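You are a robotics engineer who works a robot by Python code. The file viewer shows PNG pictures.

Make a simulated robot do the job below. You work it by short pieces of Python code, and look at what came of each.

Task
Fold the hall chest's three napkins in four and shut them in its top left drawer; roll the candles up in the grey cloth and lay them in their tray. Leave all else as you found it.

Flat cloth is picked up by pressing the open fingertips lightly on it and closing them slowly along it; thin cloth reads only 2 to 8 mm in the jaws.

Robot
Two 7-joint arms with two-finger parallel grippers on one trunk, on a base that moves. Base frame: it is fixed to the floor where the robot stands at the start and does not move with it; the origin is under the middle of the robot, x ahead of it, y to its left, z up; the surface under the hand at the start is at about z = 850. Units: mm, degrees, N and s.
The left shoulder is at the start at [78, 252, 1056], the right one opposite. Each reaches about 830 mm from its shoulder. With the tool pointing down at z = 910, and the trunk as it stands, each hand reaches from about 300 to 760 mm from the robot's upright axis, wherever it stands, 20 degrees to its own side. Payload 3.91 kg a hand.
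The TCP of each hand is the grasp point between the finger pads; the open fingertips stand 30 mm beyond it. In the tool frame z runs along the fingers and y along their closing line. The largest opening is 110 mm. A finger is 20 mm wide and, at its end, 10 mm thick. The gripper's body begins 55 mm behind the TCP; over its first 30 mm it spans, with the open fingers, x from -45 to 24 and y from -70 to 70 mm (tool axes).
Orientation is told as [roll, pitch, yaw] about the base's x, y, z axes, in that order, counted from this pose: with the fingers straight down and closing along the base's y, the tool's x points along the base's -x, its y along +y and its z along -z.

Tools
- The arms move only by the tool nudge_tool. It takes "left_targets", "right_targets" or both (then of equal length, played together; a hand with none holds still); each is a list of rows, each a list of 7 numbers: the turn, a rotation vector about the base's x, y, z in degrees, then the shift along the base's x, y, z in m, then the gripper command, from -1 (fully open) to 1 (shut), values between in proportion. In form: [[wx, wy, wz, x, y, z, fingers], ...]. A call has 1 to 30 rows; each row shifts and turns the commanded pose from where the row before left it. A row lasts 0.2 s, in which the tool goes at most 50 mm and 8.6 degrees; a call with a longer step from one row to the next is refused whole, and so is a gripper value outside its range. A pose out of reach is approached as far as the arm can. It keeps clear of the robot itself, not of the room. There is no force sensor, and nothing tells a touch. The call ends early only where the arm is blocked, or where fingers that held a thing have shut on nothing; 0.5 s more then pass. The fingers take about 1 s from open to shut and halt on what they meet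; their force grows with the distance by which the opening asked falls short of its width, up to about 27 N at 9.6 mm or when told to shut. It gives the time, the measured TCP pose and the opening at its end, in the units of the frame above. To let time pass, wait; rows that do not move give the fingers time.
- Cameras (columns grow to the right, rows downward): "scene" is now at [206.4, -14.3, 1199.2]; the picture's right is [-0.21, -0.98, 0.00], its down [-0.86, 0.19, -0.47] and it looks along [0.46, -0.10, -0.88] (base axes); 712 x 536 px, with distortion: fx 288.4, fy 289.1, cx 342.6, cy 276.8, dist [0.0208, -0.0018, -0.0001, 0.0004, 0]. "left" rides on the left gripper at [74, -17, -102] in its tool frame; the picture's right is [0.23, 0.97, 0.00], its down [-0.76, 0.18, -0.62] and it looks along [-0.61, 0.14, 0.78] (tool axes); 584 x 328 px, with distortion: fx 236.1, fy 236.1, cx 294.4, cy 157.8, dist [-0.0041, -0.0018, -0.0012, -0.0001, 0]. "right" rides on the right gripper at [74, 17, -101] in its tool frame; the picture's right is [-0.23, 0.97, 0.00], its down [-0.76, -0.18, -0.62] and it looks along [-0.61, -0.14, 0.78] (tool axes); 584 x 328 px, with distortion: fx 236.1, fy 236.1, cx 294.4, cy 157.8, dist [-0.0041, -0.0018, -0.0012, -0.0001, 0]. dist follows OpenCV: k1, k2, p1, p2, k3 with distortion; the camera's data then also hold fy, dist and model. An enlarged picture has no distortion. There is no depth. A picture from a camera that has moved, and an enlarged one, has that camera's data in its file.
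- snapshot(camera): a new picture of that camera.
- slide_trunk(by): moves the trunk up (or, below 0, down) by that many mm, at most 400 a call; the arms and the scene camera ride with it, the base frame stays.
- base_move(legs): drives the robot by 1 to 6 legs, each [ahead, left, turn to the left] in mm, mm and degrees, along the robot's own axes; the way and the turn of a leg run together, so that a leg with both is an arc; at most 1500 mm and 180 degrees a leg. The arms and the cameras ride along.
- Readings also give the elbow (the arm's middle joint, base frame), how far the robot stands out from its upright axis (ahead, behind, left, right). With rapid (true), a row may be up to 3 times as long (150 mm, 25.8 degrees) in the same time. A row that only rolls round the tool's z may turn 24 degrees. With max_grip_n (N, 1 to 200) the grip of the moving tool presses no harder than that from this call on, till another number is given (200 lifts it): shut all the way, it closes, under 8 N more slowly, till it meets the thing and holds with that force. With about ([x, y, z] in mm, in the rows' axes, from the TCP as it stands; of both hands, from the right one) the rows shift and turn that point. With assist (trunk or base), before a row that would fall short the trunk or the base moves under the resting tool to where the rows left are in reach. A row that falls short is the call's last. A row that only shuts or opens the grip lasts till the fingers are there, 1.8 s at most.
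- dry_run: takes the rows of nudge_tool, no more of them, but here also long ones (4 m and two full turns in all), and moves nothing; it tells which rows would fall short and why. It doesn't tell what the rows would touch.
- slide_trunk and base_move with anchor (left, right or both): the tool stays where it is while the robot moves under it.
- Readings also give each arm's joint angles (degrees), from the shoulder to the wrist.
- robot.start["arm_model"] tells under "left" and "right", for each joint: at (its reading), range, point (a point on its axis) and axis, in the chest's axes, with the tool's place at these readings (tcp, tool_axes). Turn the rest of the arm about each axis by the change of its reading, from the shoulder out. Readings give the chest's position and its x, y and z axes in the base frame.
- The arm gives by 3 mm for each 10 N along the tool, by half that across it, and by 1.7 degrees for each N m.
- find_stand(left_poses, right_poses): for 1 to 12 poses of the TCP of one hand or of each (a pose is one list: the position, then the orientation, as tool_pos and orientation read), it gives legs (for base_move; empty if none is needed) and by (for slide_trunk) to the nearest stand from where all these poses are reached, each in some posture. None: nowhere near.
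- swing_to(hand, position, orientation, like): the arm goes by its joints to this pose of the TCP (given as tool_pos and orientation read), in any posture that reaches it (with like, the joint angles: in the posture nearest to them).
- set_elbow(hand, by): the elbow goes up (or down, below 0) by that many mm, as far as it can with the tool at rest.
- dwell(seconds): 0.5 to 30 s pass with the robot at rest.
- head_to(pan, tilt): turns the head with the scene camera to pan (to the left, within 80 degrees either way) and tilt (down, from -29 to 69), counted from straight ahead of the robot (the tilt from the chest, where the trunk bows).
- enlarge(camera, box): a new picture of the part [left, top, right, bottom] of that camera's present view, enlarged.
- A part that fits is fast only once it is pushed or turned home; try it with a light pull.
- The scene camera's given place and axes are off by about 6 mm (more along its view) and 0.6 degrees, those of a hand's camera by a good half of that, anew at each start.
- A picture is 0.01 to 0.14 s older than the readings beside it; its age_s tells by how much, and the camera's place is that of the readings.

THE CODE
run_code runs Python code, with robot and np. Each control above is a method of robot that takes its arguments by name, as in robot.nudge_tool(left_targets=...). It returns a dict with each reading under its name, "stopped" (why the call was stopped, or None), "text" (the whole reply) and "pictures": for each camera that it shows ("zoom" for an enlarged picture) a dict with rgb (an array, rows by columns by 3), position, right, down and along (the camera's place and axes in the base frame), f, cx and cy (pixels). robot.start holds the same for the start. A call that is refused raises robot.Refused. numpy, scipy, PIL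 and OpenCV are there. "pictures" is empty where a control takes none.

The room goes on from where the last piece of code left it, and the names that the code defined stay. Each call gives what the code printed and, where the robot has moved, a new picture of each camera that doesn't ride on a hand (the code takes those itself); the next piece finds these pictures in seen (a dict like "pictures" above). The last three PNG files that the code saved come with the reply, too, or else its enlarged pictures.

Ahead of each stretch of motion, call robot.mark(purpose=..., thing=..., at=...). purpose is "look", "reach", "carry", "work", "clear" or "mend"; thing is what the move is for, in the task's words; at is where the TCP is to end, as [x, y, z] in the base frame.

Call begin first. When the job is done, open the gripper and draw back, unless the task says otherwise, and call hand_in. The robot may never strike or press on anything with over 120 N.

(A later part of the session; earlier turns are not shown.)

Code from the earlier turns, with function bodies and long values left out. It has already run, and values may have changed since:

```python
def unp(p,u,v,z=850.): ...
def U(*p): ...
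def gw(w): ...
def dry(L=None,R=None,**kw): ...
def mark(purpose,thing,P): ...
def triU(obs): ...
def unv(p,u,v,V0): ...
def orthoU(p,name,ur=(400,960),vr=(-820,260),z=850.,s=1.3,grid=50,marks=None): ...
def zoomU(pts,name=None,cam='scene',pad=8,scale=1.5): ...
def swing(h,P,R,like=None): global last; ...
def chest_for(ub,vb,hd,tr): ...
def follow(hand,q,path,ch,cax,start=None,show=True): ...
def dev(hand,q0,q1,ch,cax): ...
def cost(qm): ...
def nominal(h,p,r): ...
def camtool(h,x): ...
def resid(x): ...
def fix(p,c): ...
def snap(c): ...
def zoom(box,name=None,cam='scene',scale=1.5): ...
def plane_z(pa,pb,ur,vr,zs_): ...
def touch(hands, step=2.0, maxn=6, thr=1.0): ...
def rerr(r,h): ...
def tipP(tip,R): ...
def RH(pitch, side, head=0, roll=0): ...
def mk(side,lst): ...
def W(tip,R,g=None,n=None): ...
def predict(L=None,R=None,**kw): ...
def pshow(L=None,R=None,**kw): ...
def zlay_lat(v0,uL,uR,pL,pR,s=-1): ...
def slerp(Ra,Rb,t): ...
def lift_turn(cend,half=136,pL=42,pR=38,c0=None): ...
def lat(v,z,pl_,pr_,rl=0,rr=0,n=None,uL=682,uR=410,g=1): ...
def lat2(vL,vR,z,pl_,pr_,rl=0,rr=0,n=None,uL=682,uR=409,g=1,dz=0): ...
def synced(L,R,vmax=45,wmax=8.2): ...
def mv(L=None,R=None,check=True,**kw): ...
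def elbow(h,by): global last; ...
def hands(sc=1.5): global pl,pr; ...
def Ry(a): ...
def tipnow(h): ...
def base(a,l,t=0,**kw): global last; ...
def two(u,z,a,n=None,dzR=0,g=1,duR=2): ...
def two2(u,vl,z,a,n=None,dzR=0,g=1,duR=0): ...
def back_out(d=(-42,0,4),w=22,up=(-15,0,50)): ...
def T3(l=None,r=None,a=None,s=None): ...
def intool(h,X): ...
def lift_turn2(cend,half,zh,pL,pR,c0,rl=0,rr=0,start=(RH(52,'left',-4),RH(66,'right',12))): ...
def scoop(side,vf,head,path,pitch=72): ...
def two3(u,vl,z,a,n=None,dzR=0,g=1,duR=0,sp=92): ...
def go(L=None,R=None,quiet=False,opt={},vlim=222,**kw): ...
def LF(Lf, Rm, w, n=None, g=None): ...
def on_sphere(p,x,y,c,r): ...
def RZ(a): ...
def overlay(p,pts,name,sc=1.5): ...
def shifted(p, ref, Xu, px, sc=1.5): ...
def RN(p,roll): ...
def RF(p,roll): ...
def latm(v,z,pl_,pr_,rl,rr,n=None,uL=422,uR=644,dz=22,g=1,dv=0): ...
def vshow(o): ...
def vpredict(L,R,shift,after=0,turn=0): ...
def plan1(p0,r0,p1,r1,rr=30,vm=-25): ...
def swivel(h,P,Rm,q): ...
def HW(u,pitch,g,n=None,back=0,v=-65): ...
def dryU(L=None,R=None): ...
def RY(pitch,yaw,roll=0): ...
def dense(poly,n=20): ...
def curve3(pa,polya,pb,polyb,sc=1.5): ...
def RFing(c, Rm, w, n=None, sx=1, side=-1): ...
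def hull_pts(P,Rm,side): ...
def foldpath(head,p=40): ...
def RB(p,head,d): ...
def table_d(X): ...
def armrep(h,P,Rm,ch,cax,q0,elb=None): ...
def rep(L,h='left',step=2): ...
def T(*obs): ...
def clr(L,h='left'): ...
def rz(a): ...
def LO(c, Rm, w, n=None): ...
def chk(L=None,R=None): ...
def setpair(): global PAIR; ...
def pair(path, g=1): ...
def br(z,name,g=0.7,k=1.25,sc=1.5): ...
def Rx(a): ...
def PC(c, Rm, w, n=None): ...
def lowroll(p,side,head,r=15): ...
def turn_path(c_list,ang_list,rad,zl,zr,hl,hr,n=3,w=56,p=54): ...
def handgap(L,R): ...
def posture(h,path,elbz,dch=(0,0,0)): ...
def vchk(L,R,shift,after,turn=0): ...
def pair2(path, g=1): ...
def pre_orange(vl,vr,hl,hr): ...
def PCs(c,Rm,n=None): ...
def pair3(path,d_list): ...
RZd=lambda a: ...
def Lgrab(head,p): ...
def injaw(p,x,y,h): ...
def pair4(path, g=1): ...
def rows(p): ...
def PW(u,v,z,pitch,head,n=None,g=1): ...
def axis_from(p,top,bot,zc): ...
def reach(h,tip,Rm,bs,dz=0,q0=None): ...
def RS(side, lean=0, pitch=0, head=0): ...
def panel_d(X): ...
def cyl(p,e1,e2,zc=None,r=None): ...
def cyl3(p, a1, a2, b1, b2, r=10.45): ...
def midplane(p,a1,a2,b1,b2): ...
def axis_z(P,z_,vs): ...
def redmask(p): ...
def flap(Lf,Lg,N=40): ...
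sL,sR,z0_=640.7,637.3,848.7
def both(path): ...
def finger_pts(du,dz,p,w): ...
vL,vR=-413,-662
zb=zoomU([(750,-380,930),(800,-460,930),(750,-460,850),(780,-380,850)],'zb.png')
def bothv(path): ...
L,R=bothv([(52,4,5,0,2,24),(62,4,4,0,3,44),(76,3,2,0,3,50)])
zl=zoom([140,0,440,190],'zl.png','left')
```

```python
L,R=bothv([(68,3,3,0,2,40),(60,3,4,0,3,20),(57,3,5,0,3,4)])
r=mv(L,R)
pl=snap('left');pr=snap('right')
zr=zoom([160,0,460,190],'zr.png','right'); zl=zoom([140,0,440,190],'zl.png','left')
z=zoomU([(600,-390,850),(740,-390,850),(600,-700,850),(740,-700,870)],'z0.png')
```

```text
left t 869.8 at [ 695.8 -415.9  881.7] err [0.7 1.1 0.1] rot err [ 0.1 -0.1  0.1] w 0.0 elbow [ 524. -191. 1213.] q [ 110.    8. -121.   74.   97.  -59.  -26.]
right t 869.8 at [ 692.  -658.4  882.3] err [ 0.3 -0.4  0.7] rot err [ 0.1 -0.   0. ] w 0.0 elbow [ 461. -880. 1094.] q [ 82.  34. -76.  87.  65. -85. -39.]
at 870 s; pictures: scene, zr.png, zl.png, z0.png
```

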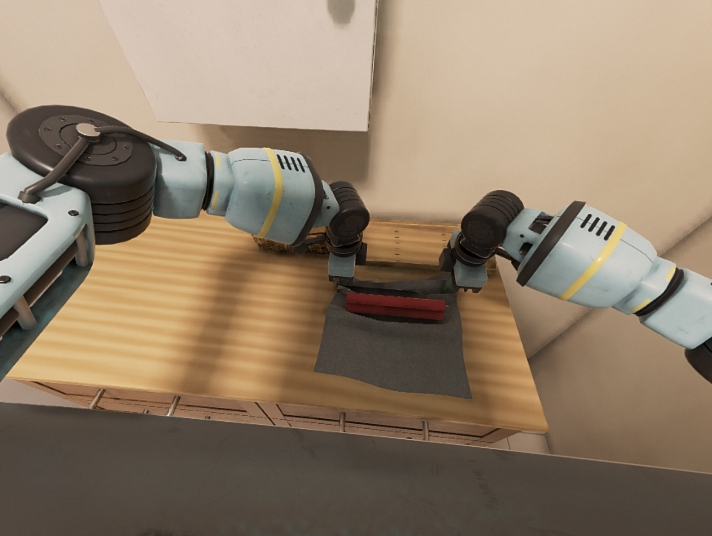

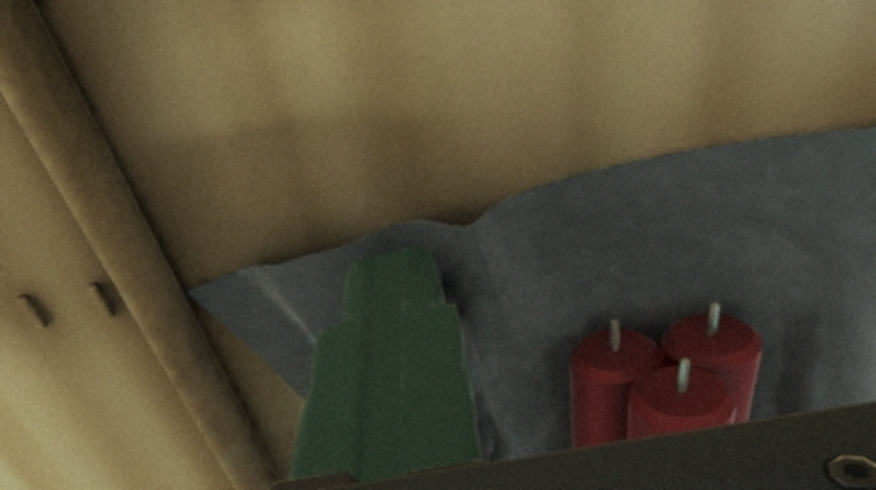

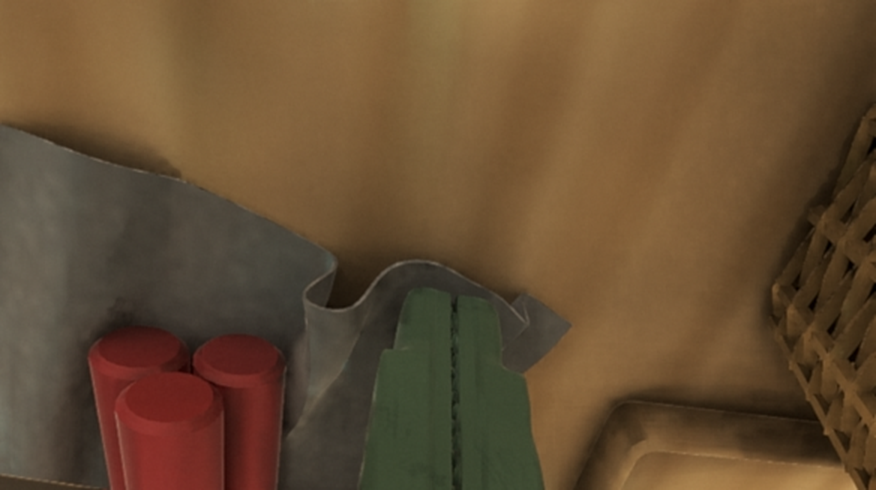

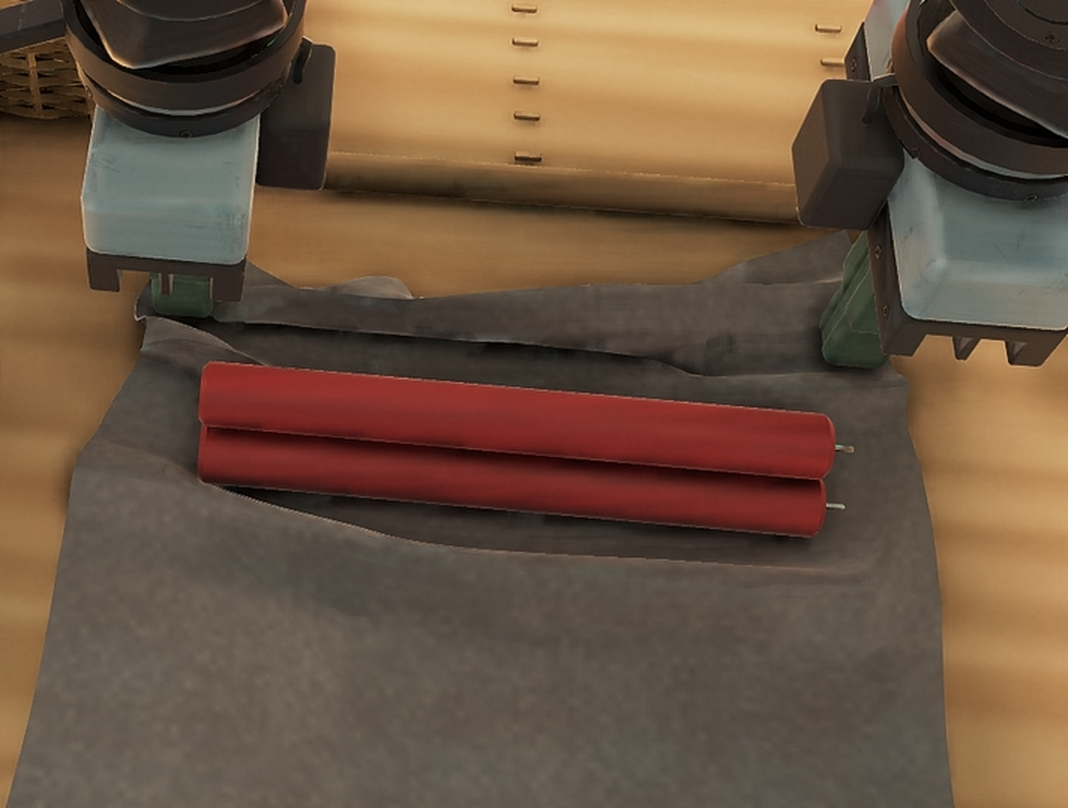

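```python
L,R=bothv([(62,3,5,0,1,3),(64,14,3,0,2,3),(70,28,0,22,2,3)])
r=mv(L,R)
pl=snap('left');pr=snap('right')
zr=zoom([160,0,460,190],'zr.png','right'); zl=zoom([140,0,440,190],'zl.png','left')
z=zoomU([(430,-370,850),(760,-370,850),(430,-710,850),(760,-710,870)],'z0.png')
```

```text
left t 871.2 at [ 710.9 -415.6  907.1] err [0.2 0.4 0.4] rot err [-0.2 -0.   0.1] w 22.0 elbow [ 525. -197. 1212.] q [ 109.    7. -117.   66.  104.  -66.  -35.]
right t 871.2 at [ 708.  -659.3  907.6] err [ 0.7 -0.3  0.9] rot err [ 0.1 -0.1 -0. ] w 22.0 elbow [ 476. -864. 1107.] q [ 85.  31. -74.  80.  71. -90. -43.]
at 871 s; pictures: scene, zr.png, zl.png, z0.png
```

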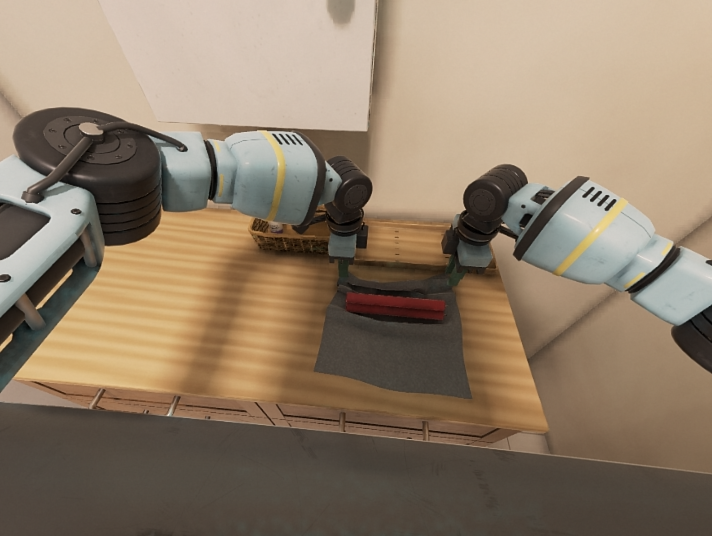

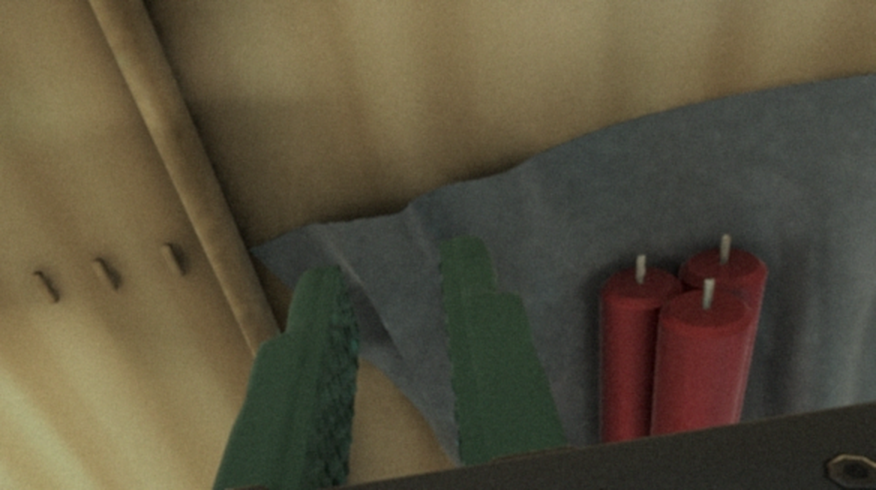

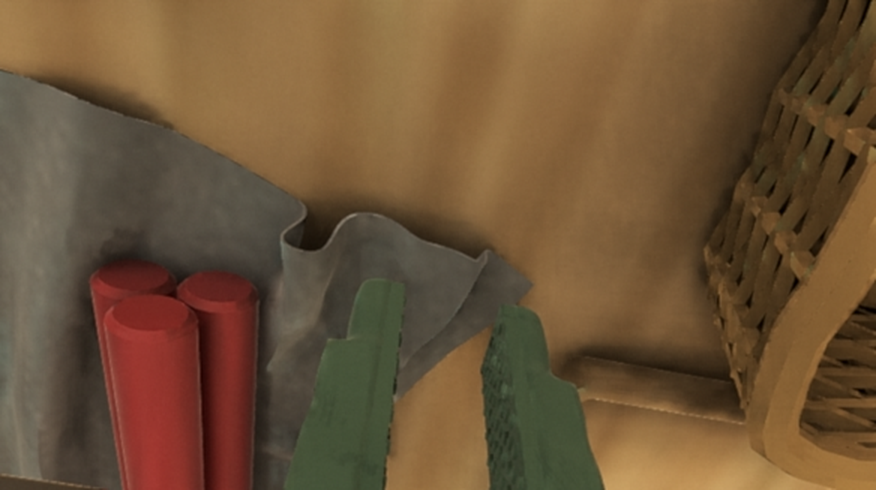

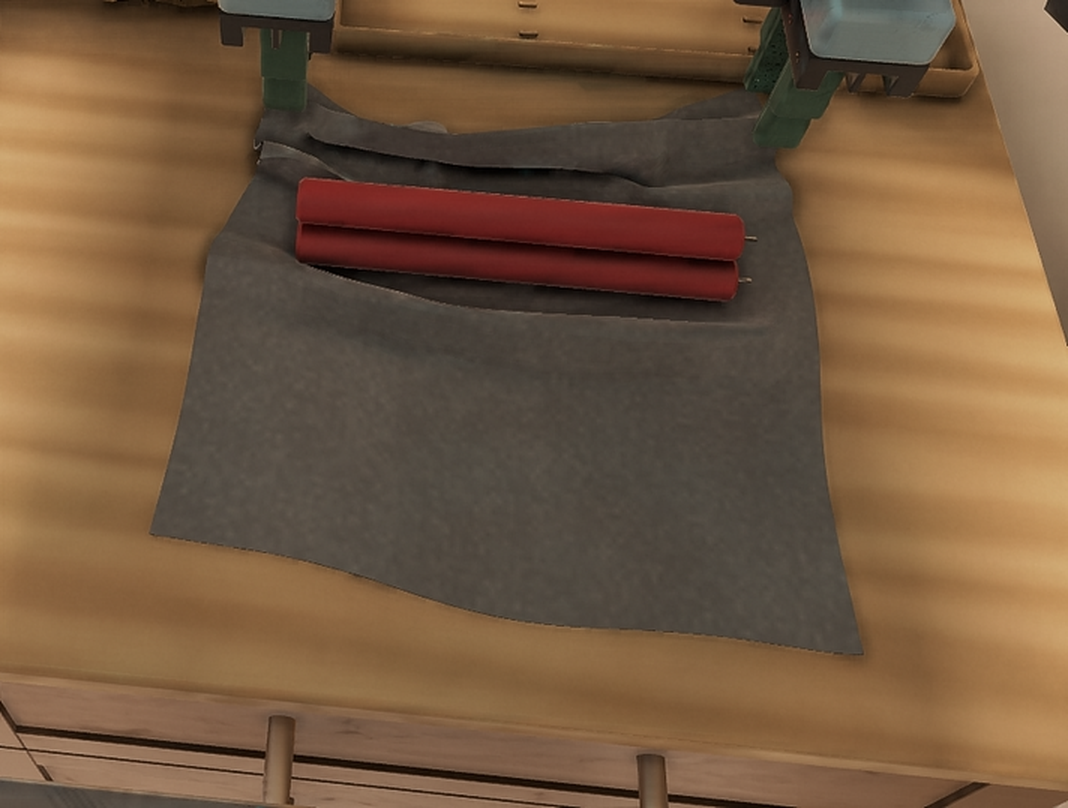

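```python
for nm,x,y,zz in [('corner',533,285,849),('ridge foot far',495,254,849),('ridge top',487,252,853),('ridge',470,295,856),('ridge in',405,365,856),('edge in',400,395,849),('edge mid',470,335,849),('side',420,238,849),('valley',365,214,849)]:
    print('L',nm,U(unp(zl,x/1.5,y/1.5,zz)).round(1))
for nm,x,y,zz in [('corner',250,250,852),('ridge end',320,225,854),('ridge',355,285,856),('ridge in',403,358,856),('edge',365,360,849),('edge in',450,465,849),('side',400,210,849),('side2',520,165,849)]:
    print('R',nm,U(unp(zr,x/1.5,y/1.5,zz)).round(1))
orthoU(z,'oc.png',ur=(420,800),vr=(-740,-360),z=849.5,s=2.4,grid=50)
zl2=zoom([260,60,360,150],'zl2.png','left'); zr2=zoom([225,60,325,150],'zr2.png','right')
```

```text
L corner [ 736.  -414.1  849. ]
L ridge foot far [ 723.  -407.5  849. ]
L ridge top [ 720.  -405.7  853. ]
L ridge [ 718.3 -417.5  856. ]
L ridge in [ 705.1 -444.4  856. ]
L edge in [ 706.2 -461.3  849. ]
L edge mid [ 722.7 -434.2  849. ]
L side [ 702.1 -407.6  849. ]
L valley [ 686.8 -404.3  849. ]
R corner [ 746.7 -667.3  852. ]
R ridge end [ 725.7 -670.5  854. ]
R ridge [ 721.1 -652.9  856. ]
R ridge in [ 713.6 -626.6  856. ]
R edge [ 726.4 -623.8  849. ]
R edge in [ 708.4 -573.   849. ]
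R side [ 705.1 -667.9  849. ]
R side2 [ 673.3 -672.4  849. ]
at 871 s; pictures: oc.png, zl2.png, zr2.png
```

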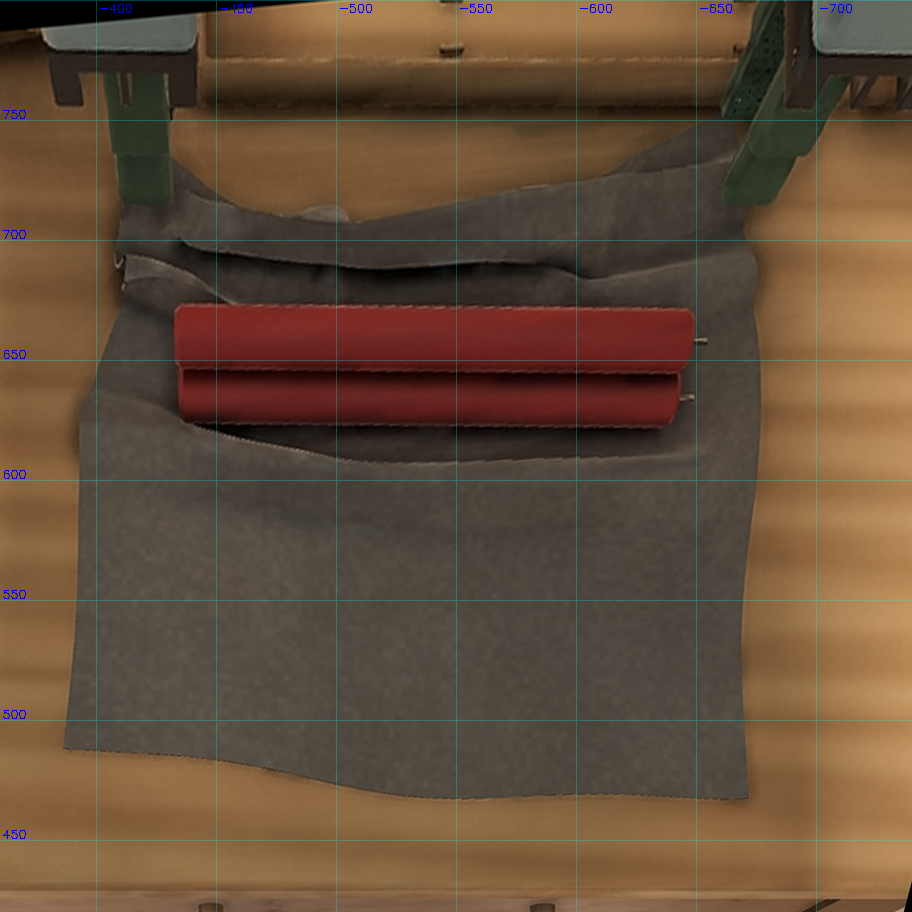

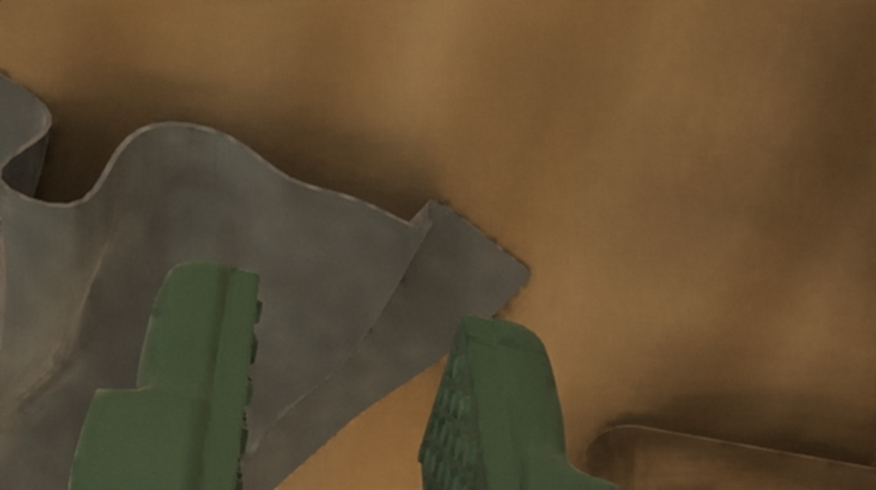

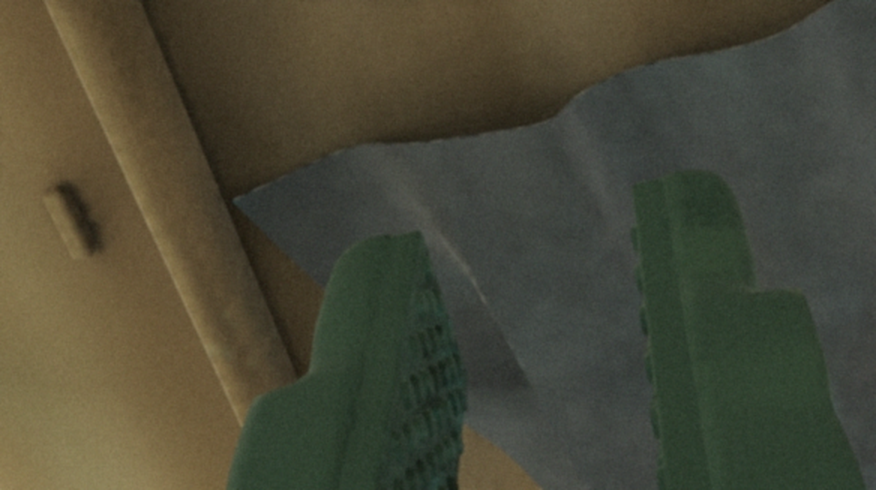

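```python
RLc=RS('left',0,0,-18); RRc=RS('right',0,0,12)
cL=np.array([719,-418.5]); cR=np.array([724,-658.])
L=[W((*cL,864),RLc,gw(23),3),W((*cL,849.2),RLc,gw(23),3)]
R=[W((*cR,864),RRc,gw(22),3),W((*cR,849.2),RRc,gw(22),3)]
chk(L,R)
mark('reach','grey cloth',(*cL,878))
r=mv(L,R)
r=go([W((*cL,847.5),RLc,gw(23),1)],[W((*cR,847.5),RRc,gw(22),1)])
zl2=zoom([250,60,350,160],'zl2.png','left'); zr2=zoom([230,50,330,150],'zr2.png','right')
```

```text
left err 0.0 fore-panel 317 wrist-table/panel [165. 244.] hull panel 164.0 table 85.0 low v None | elbow v -211.0 -202.0 end [ 523. -211. 1188.] q2 5.0 q4 64.0 q6 -67.0 -66.0 q7 -55.0 -42.0
right err 0.0 fore-panel 304 wrist-table/panel [165. 244.] hull panel 164.0 table 85.0 low v None | elbow v -859.0 -847.0 end [ 482. -847. 1101.] q2 28.0 q4 78.0 q6 -89.0 -86.0 q7 -59.0 -48.0
left t 872.8 at [ 720.1 -417.9  879.1] err [ 1.1  0.6 -0.1] rot err [-0.3 -0.   0.1] w 22.0 elbow [ 524. -211. 1188.] q [ 105.    5. -117.   60.  103.  -66.  -56.]
right t 872.8 at [ 724.7 -658.7  879.8] err [ 0.7 -0.7  0.6] rot err [-0.1 -0.2  0.1] w 22.0 elbow [ 481. -846. 1099.] q [ 84.  28. -76.  72.  70. -86. -59.]
left t 873.5 at [ 720.  -417.6  878.7] err [1.  0.9 1.2] rot err [-0.3 -0.   0.2] w 22.0 elbow [ 524. -211. 1188.] q [ 105.    5. -117.   60.  102.  -66.  -56.]
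right t 873.5 at [ 724.7 -658.7  878.9] err [ 0.7 -0.7  1.4] rot err [-0.1 -0.2  0.1] w 22.0 elbow [ 481. -846. 1099.] q [ 84.  28. -76.  72.  70. -86. -59.]
at 873 s; pictures: scene, zl2.png, zr2.png
```

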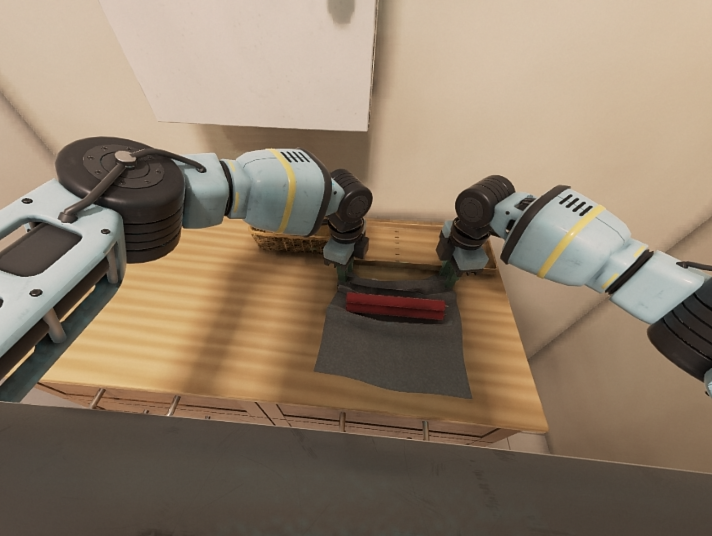

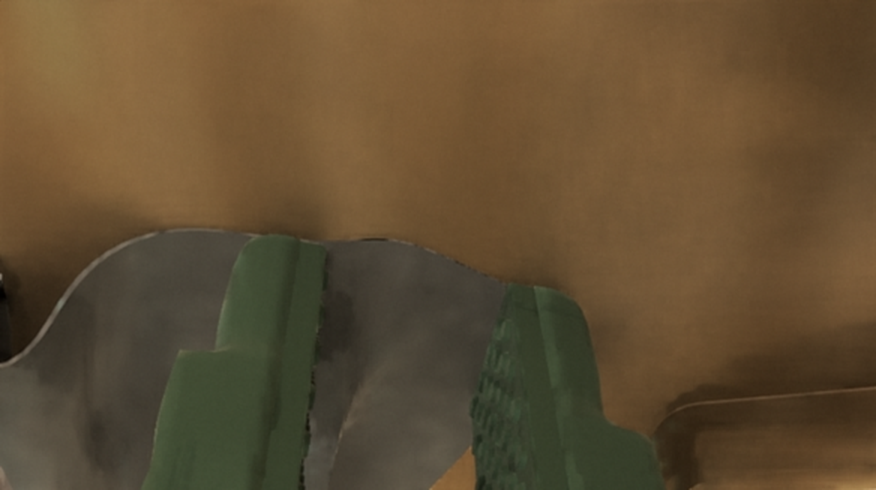

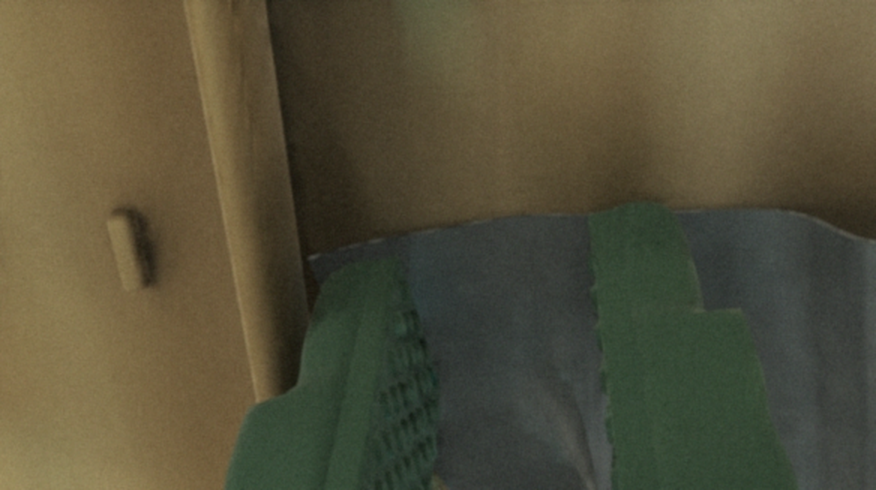

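```python
mark('work','grey cloth',(*cL,900))
r=go([W((*cL,847.6),RLc,gw(0),7),W((*cL,848),RLc,1,2)],[W((*cR,847.6),RRc,gw(0),7),W((*cR,848),RRc,1,2)])
if min(r['left_gripper_width'],r['right_gripper_width'])>1.2:
    r=mv([W((715,-417,862),RS('left',0,0,-12),1,2),W((705,-414,878),RS('left',0,3,-5),1,2)],[W((718,-659,862),RS('right',0,0,8),1,2),W((702,-662,878),RS('right',0,3,3),1,2)])
zr=zoom([160,0,460,190],'zr.png','right'); zl=zoom([140,0,440,190],'zl.png','left')
z=zoomU([(600,-390,850),(740,-390,850),(600,-700,850),(740,-700,870)],'z0.png')
```

```text
left t 890.6 at [ 719.6 -417.6  879.1] err [0.6 0.9 1.1] rot err [-0.1 -0.1  0.2] w 2.1 elbow [ 524. -211. 1188.] q [ 105.    5. -117.   60.  102.  -66.  -56.]
right t 890.6 at [ 724.2 -658.4  878.9] err [ 0.2 -0.4  0.9] rot err [-0.2 -0.   0.1] w 1.8 elbow [ 481. -846. 1099.] q [ 84.  28. -76.  72.  70. -86. -59.]
left t 891.9 at [ 704.8 -413.1  908.3] err [1.3 0.8 0.3] rot err [-0.1 -0.1 -0.2] w 2.1 elbow [ 524. -188. 1223.] q [ 111.    9. -119.   72.  101.  -63.  -36.]
right t 891.9 at [ 700.9 -662.1  908.8] err [ 0.4 -0.   0.8] rot err [-0.1 -0.   0.1] w 1.8 elbow [ 469. -877. 1108.] q [ 85.  34. -75.  85.  69. -88. -44.]
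at 892 s; pictures: scene, zr.png, zl.png, z0.png
```

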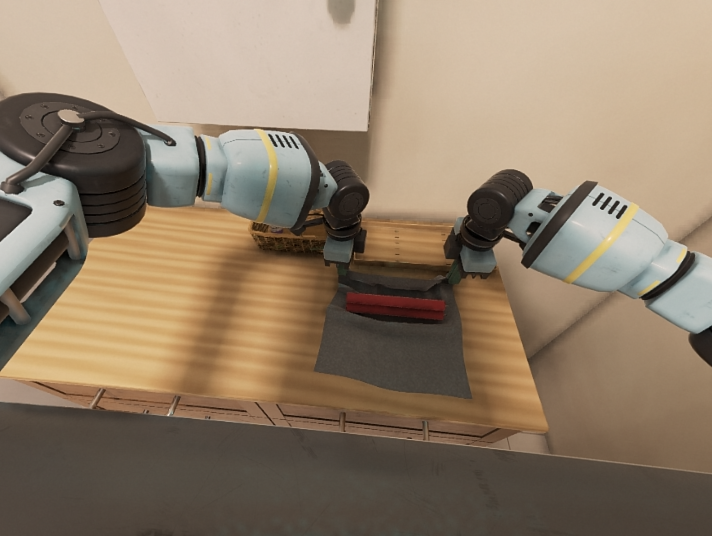

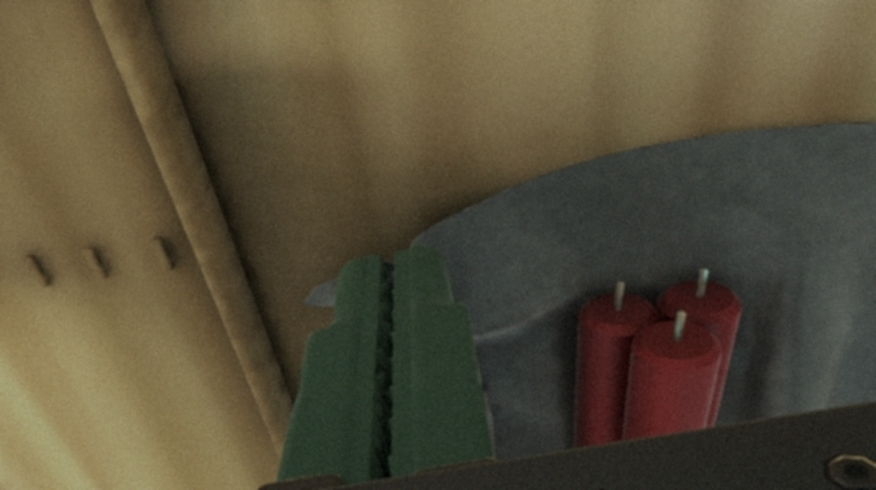

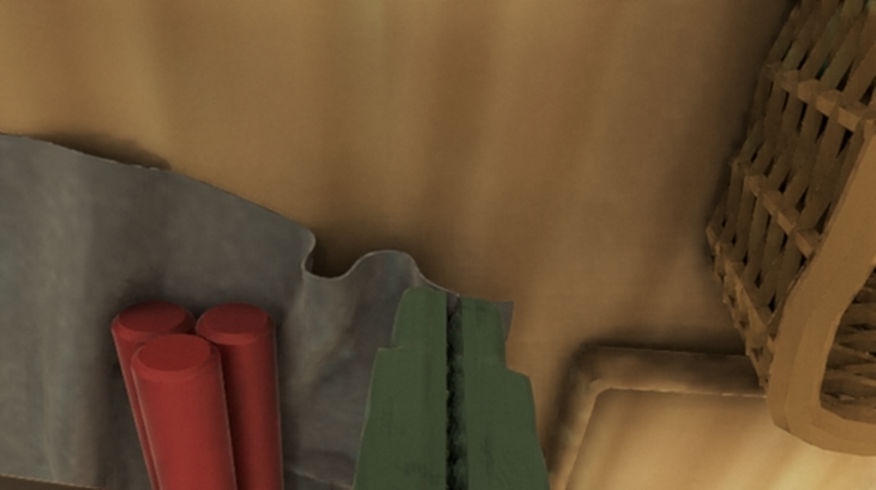

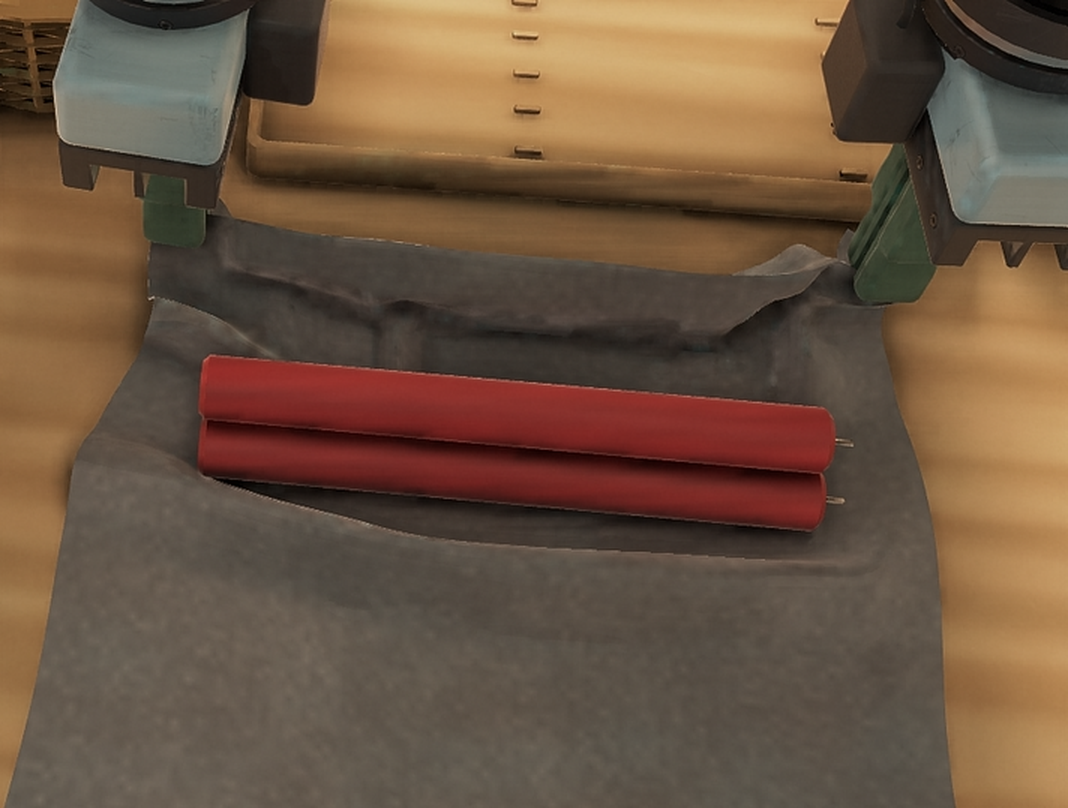

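```python
def corners(path):
    L=[];R=[]
    for du,dz,p,w,n,sp in path:
        g=1 if w==0 else gw(w)
        L.append(W((sL+du,-414+sp,z0_+dz),RS('left',0,p),g,n)); R.append(W((sR+du,-662-sp,z0_+dz),RS('right',0,p),g,n))
    return L,R
L,R=corners([(54,48,8,0,2,2),(36,62,14,0,2,4)])
r=mv(L,R)
zr=zoom([160,0,460,190],'zr.png','right'); zl=zoom([140,0,440,190],'zl.png','left')
z=zoomU([(600,-390,850),(740,-390,850),(600,-700,850),(740,-700,870)],'z0.png')
```

```text
left t 893.3 at [ 670.9 -409.7  940. ] err [1.5 0.3 0.2] rot err [0.1 0.1 0.1] w 2.1 elbow [ 515. -164. 1275.] q [ 121.   13. -124.   93.   88.  -56.   -9.]
right t 893.3 at [ 666.8 -665.6  940.3] err [0.8 0.4 0.5] rot err [ 0.2 -0.  -0.1] w 1.8 elbow [ 444. -919. 1113.] q [ 84.  42. -74. 105.  61. -87. -30.]
at 893 s; pictures: scene, zr.png, zl.png, z0.png
```

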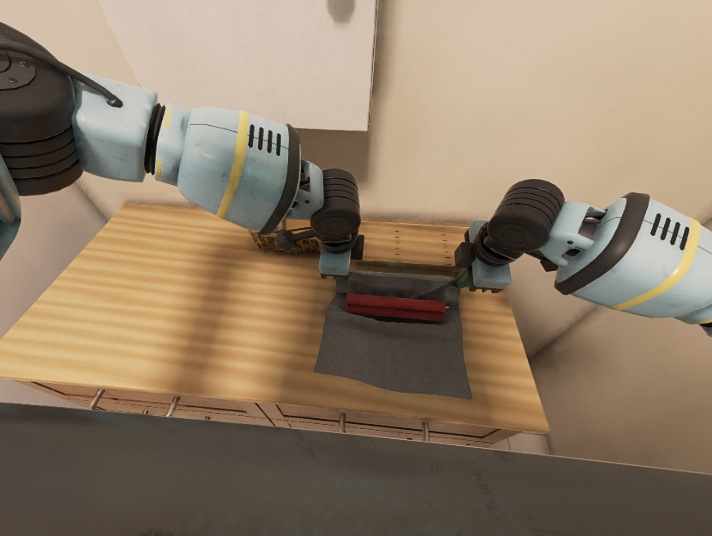

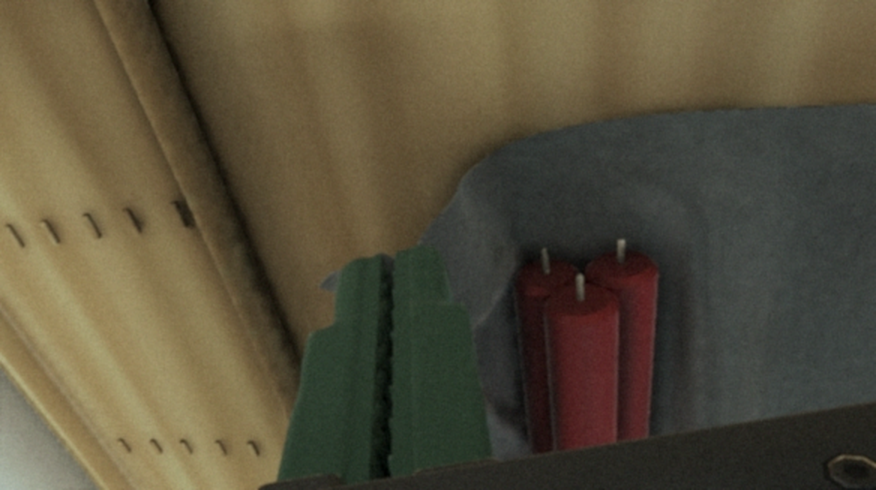

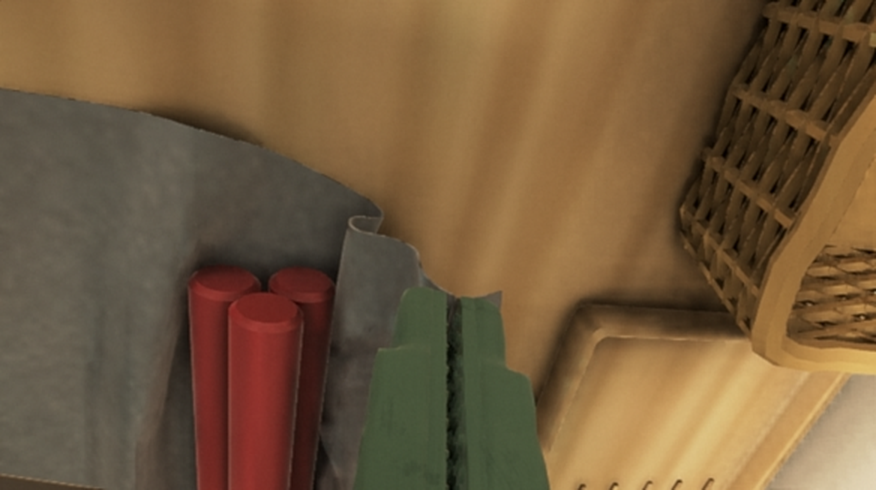

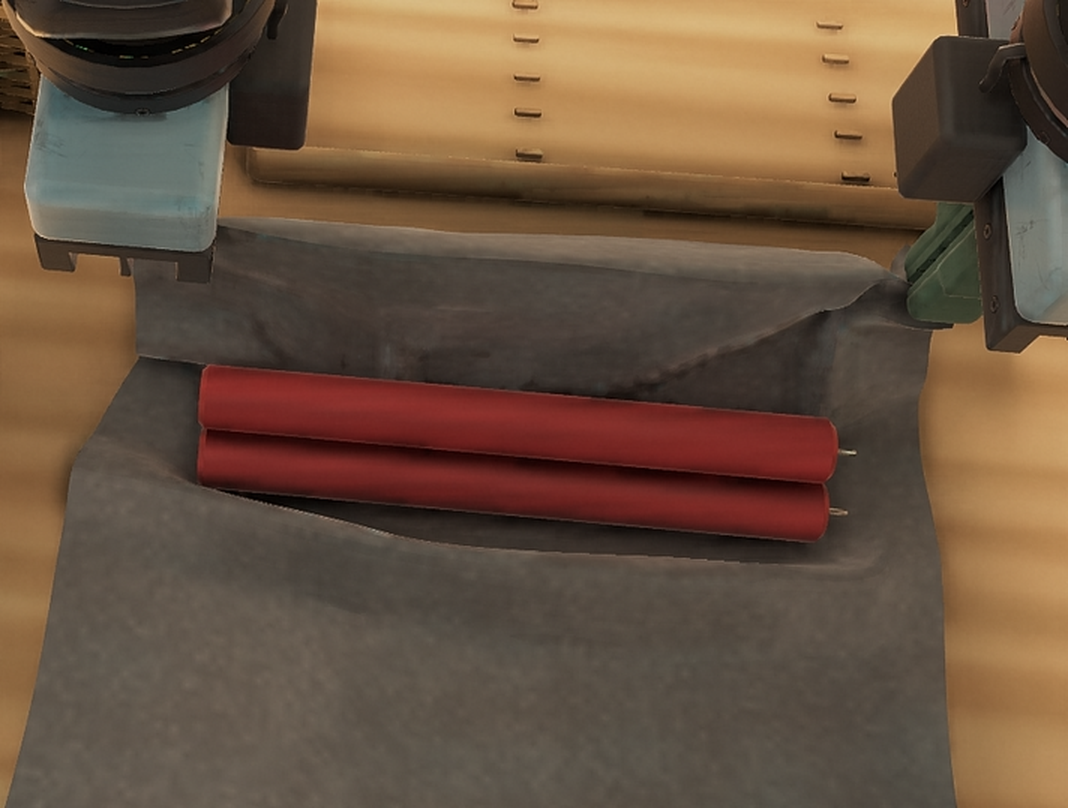

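```python
def corners2(path):
    L=[];R=[]
    for duL,dzL,duR,dzR,p,w,n,sp in path:
        g=1 if w==0 else gw(w)
        L.append(W((sL+duL,-414+sp,z0_+dzL),RS('left',0,p),g,n)); R.append(W((sR+duR,-662-sp,z0_+dzR),RS('right',0,p),g,n))
    return L,R
L,R=corners2([(20,76,20,69,20,0,2,4),(-4,80,-2,70,27,0,3,4)])
chk(L,R)
r=mv(L,R)
zr=zoom([160,0,460,190],'zr.png','right'); zl=zoom([140,0,440,190],'zl.png','left')
z=zoomU([(580,-390,850),(740,-390,850),(580,-700,850),(740,-700,870)],'z0.png')
```

```text
left err 0.0 fore-panel 381 wrist-table/panel [226. 305.] hull panel 202.0 table 123.0 low v None | elbow v -160.0 -157.0 end [ 509. -158. 1300.] q2 13.0 q4 112.0 q6 -59.0 -56.0 q7 -3.0 18.0
right err 0.0 fore-panel 341 wrist-table/panel [217. 296.] hull panel 192.0 table 113.0 low v None | elbow v -949.0 -927.0 end [ 413. -949. 1106.] q2 44.0 q4 123.0 q6 -86.0 -85.0 q7 -27.0 -18.0
left t 894.9 at [ 624.3 -409.4  955.2] err [ 1.2  0.6 -0.2] rot err [0.  0.  0.1] w 2.1 elbow [ 507. -162. 1306.] q [ 127.   13. -128.  112.   65.  -58.   19.]
right t 894.9 at [ 622.8 -665.7  945.8] err [1.1 0.3 0.4] rot err [-0.1  0.1  0.1] w 1.8 elbow [ 412. -948. 1107.] q [ 79.  49. -76. 123.  45. -85. -18.]
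at 898 s; pictures: scene, zr.png, zl.png, z0.png
```

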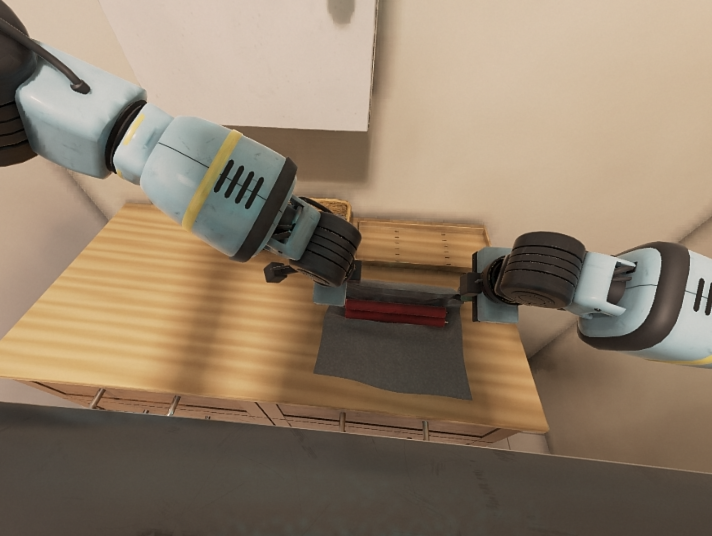

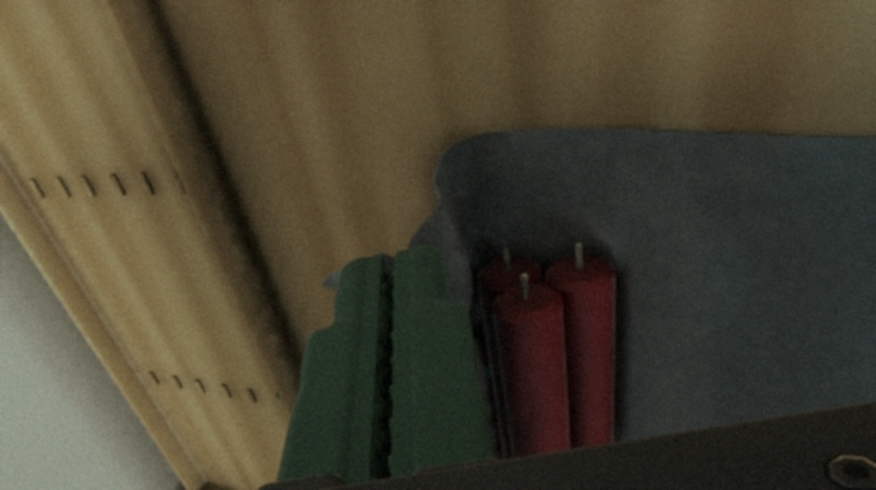

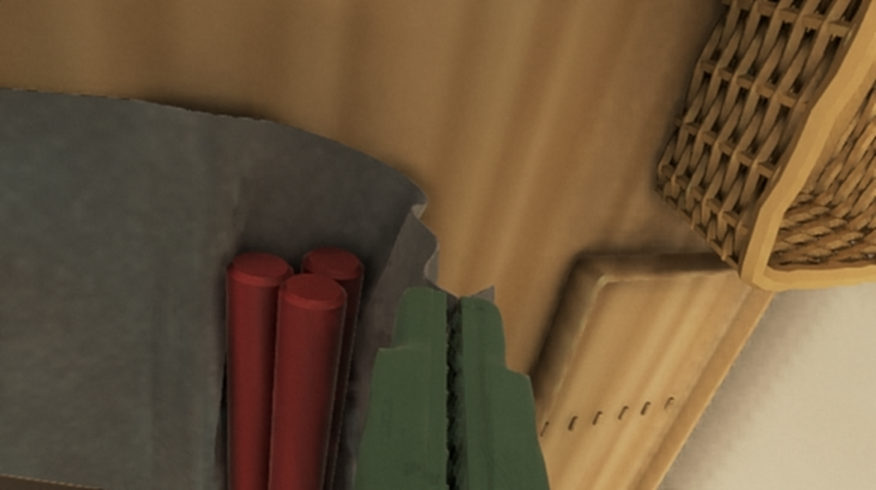

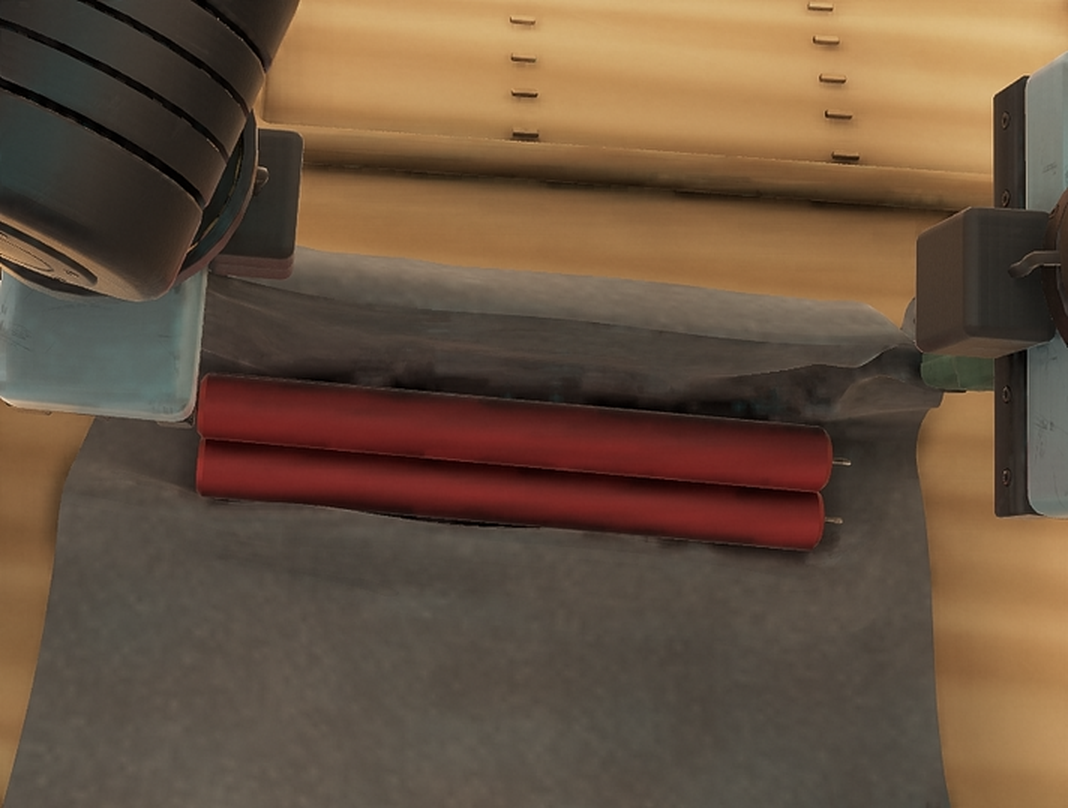

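```python
print([U(unp(z,x/1.5,y/1.5,zz)).round(1) for x,y,zz in [(200,406,878),(828,460,878),(200,468,860),(820,519,860)]])
print('L',[U(unp(zl,x/1.5,y/1.5,zz)).round(1) for x,y,zz in [(260,266,859.5),(334,262,859.5),(313,288,877.5)]])
print('R',[U(unp(zr,x/1.5,y/1.5,zz)).round(1) for x,y,zz in [(580,268,859.5),(508,268,859.5),(526,296,877.5)]])
print(tipnow('left'),tipnow('right'))
zl2=zoom([200,60,320,170],'zl2.png','left'); zr2=zoom([280,50,400,170],'zr2.png','right')
```

```text
[array([ 624.1, -434.9,  878. ]), array([ 622.8, -637.6,  878. ]), array([ 611.4, -436.2,  860. ]), array([ 611.4, -638.6,  860. ])]
L [array([ 611.2, -430.5,  859.5]), array([ 635.4, -429.5,  859.5]), array([ 622.5, -428.4,  877.5])]
R [array([ 609.4, -640.5,  859.5]), array([ 632.2, -639.9,  859.5]), array([ 620.3, -641. ,  877.5])]
[ 636.7 -410.   928.7] [ 635.3 -666.   918.7]
at 902 s; pictures: zl2.png, zr2.png
```

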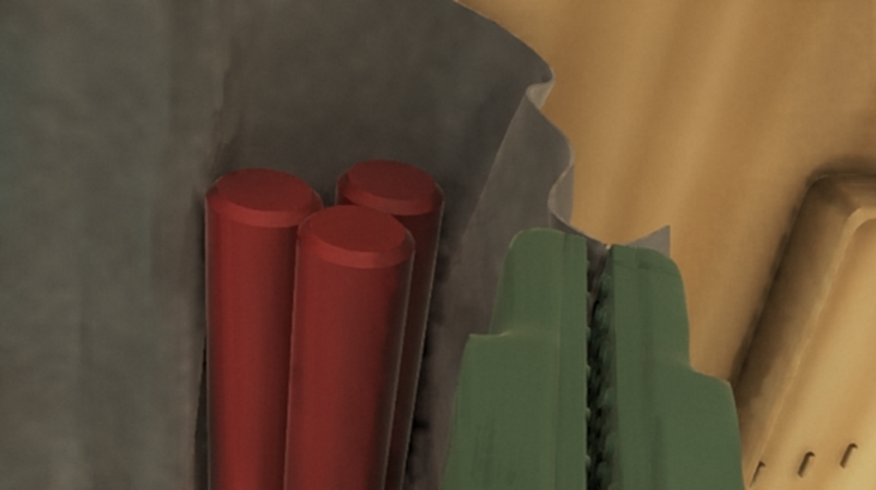

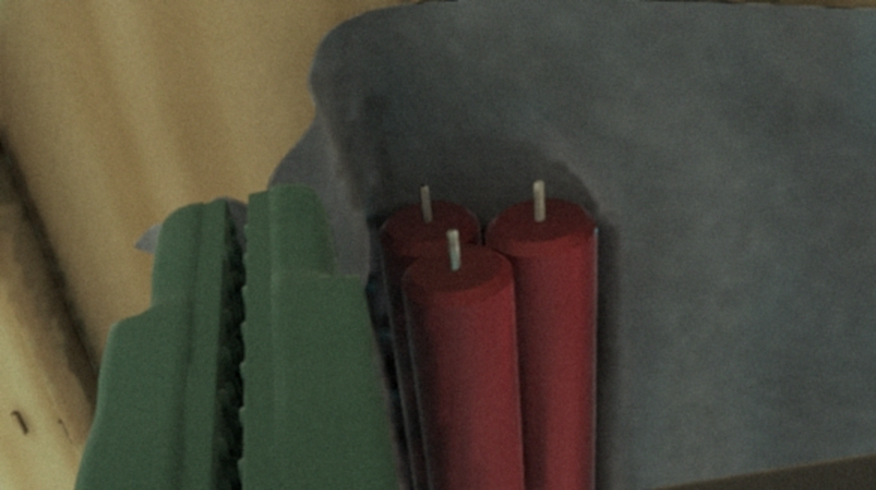

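```python
print('L',[U(unp(zl2,x/1.5,y/1.5,zz)).round(1) for x,y,zz in [(263,191,859.5),(390,181,859.5),(355,229,877.5)]])
print('R',[U(unp(zr2,x/1.5,y/1.5,zz)).round(1) for x,y,zz in [(540,220,859.5),(429,221,859.5),(456,267,877.5)]])
zl3=zoom([200,60,320,170],'zl2.png','left'); zr3=zoom([280,50,400,170],'zr2.png','right')
z=zoomU([(580,-390,850),(740,-390,850),(580,-700,850),(740,-700,870)],'z0.png')
```

```text
L [array([ 611. , -430.4,  859.5]), array([ 634.8, -428.7,  859.5]), array([ 622.3, -428.2,  877.5])]
R [array([ 609.7, -640.3,  859.5]), array([ 631.9, -639.5,  859.5]), array([ 620.3, -640.3,  877.5])]
at 902 s; pictures: zl2.png, zr2.png, z0.png
```

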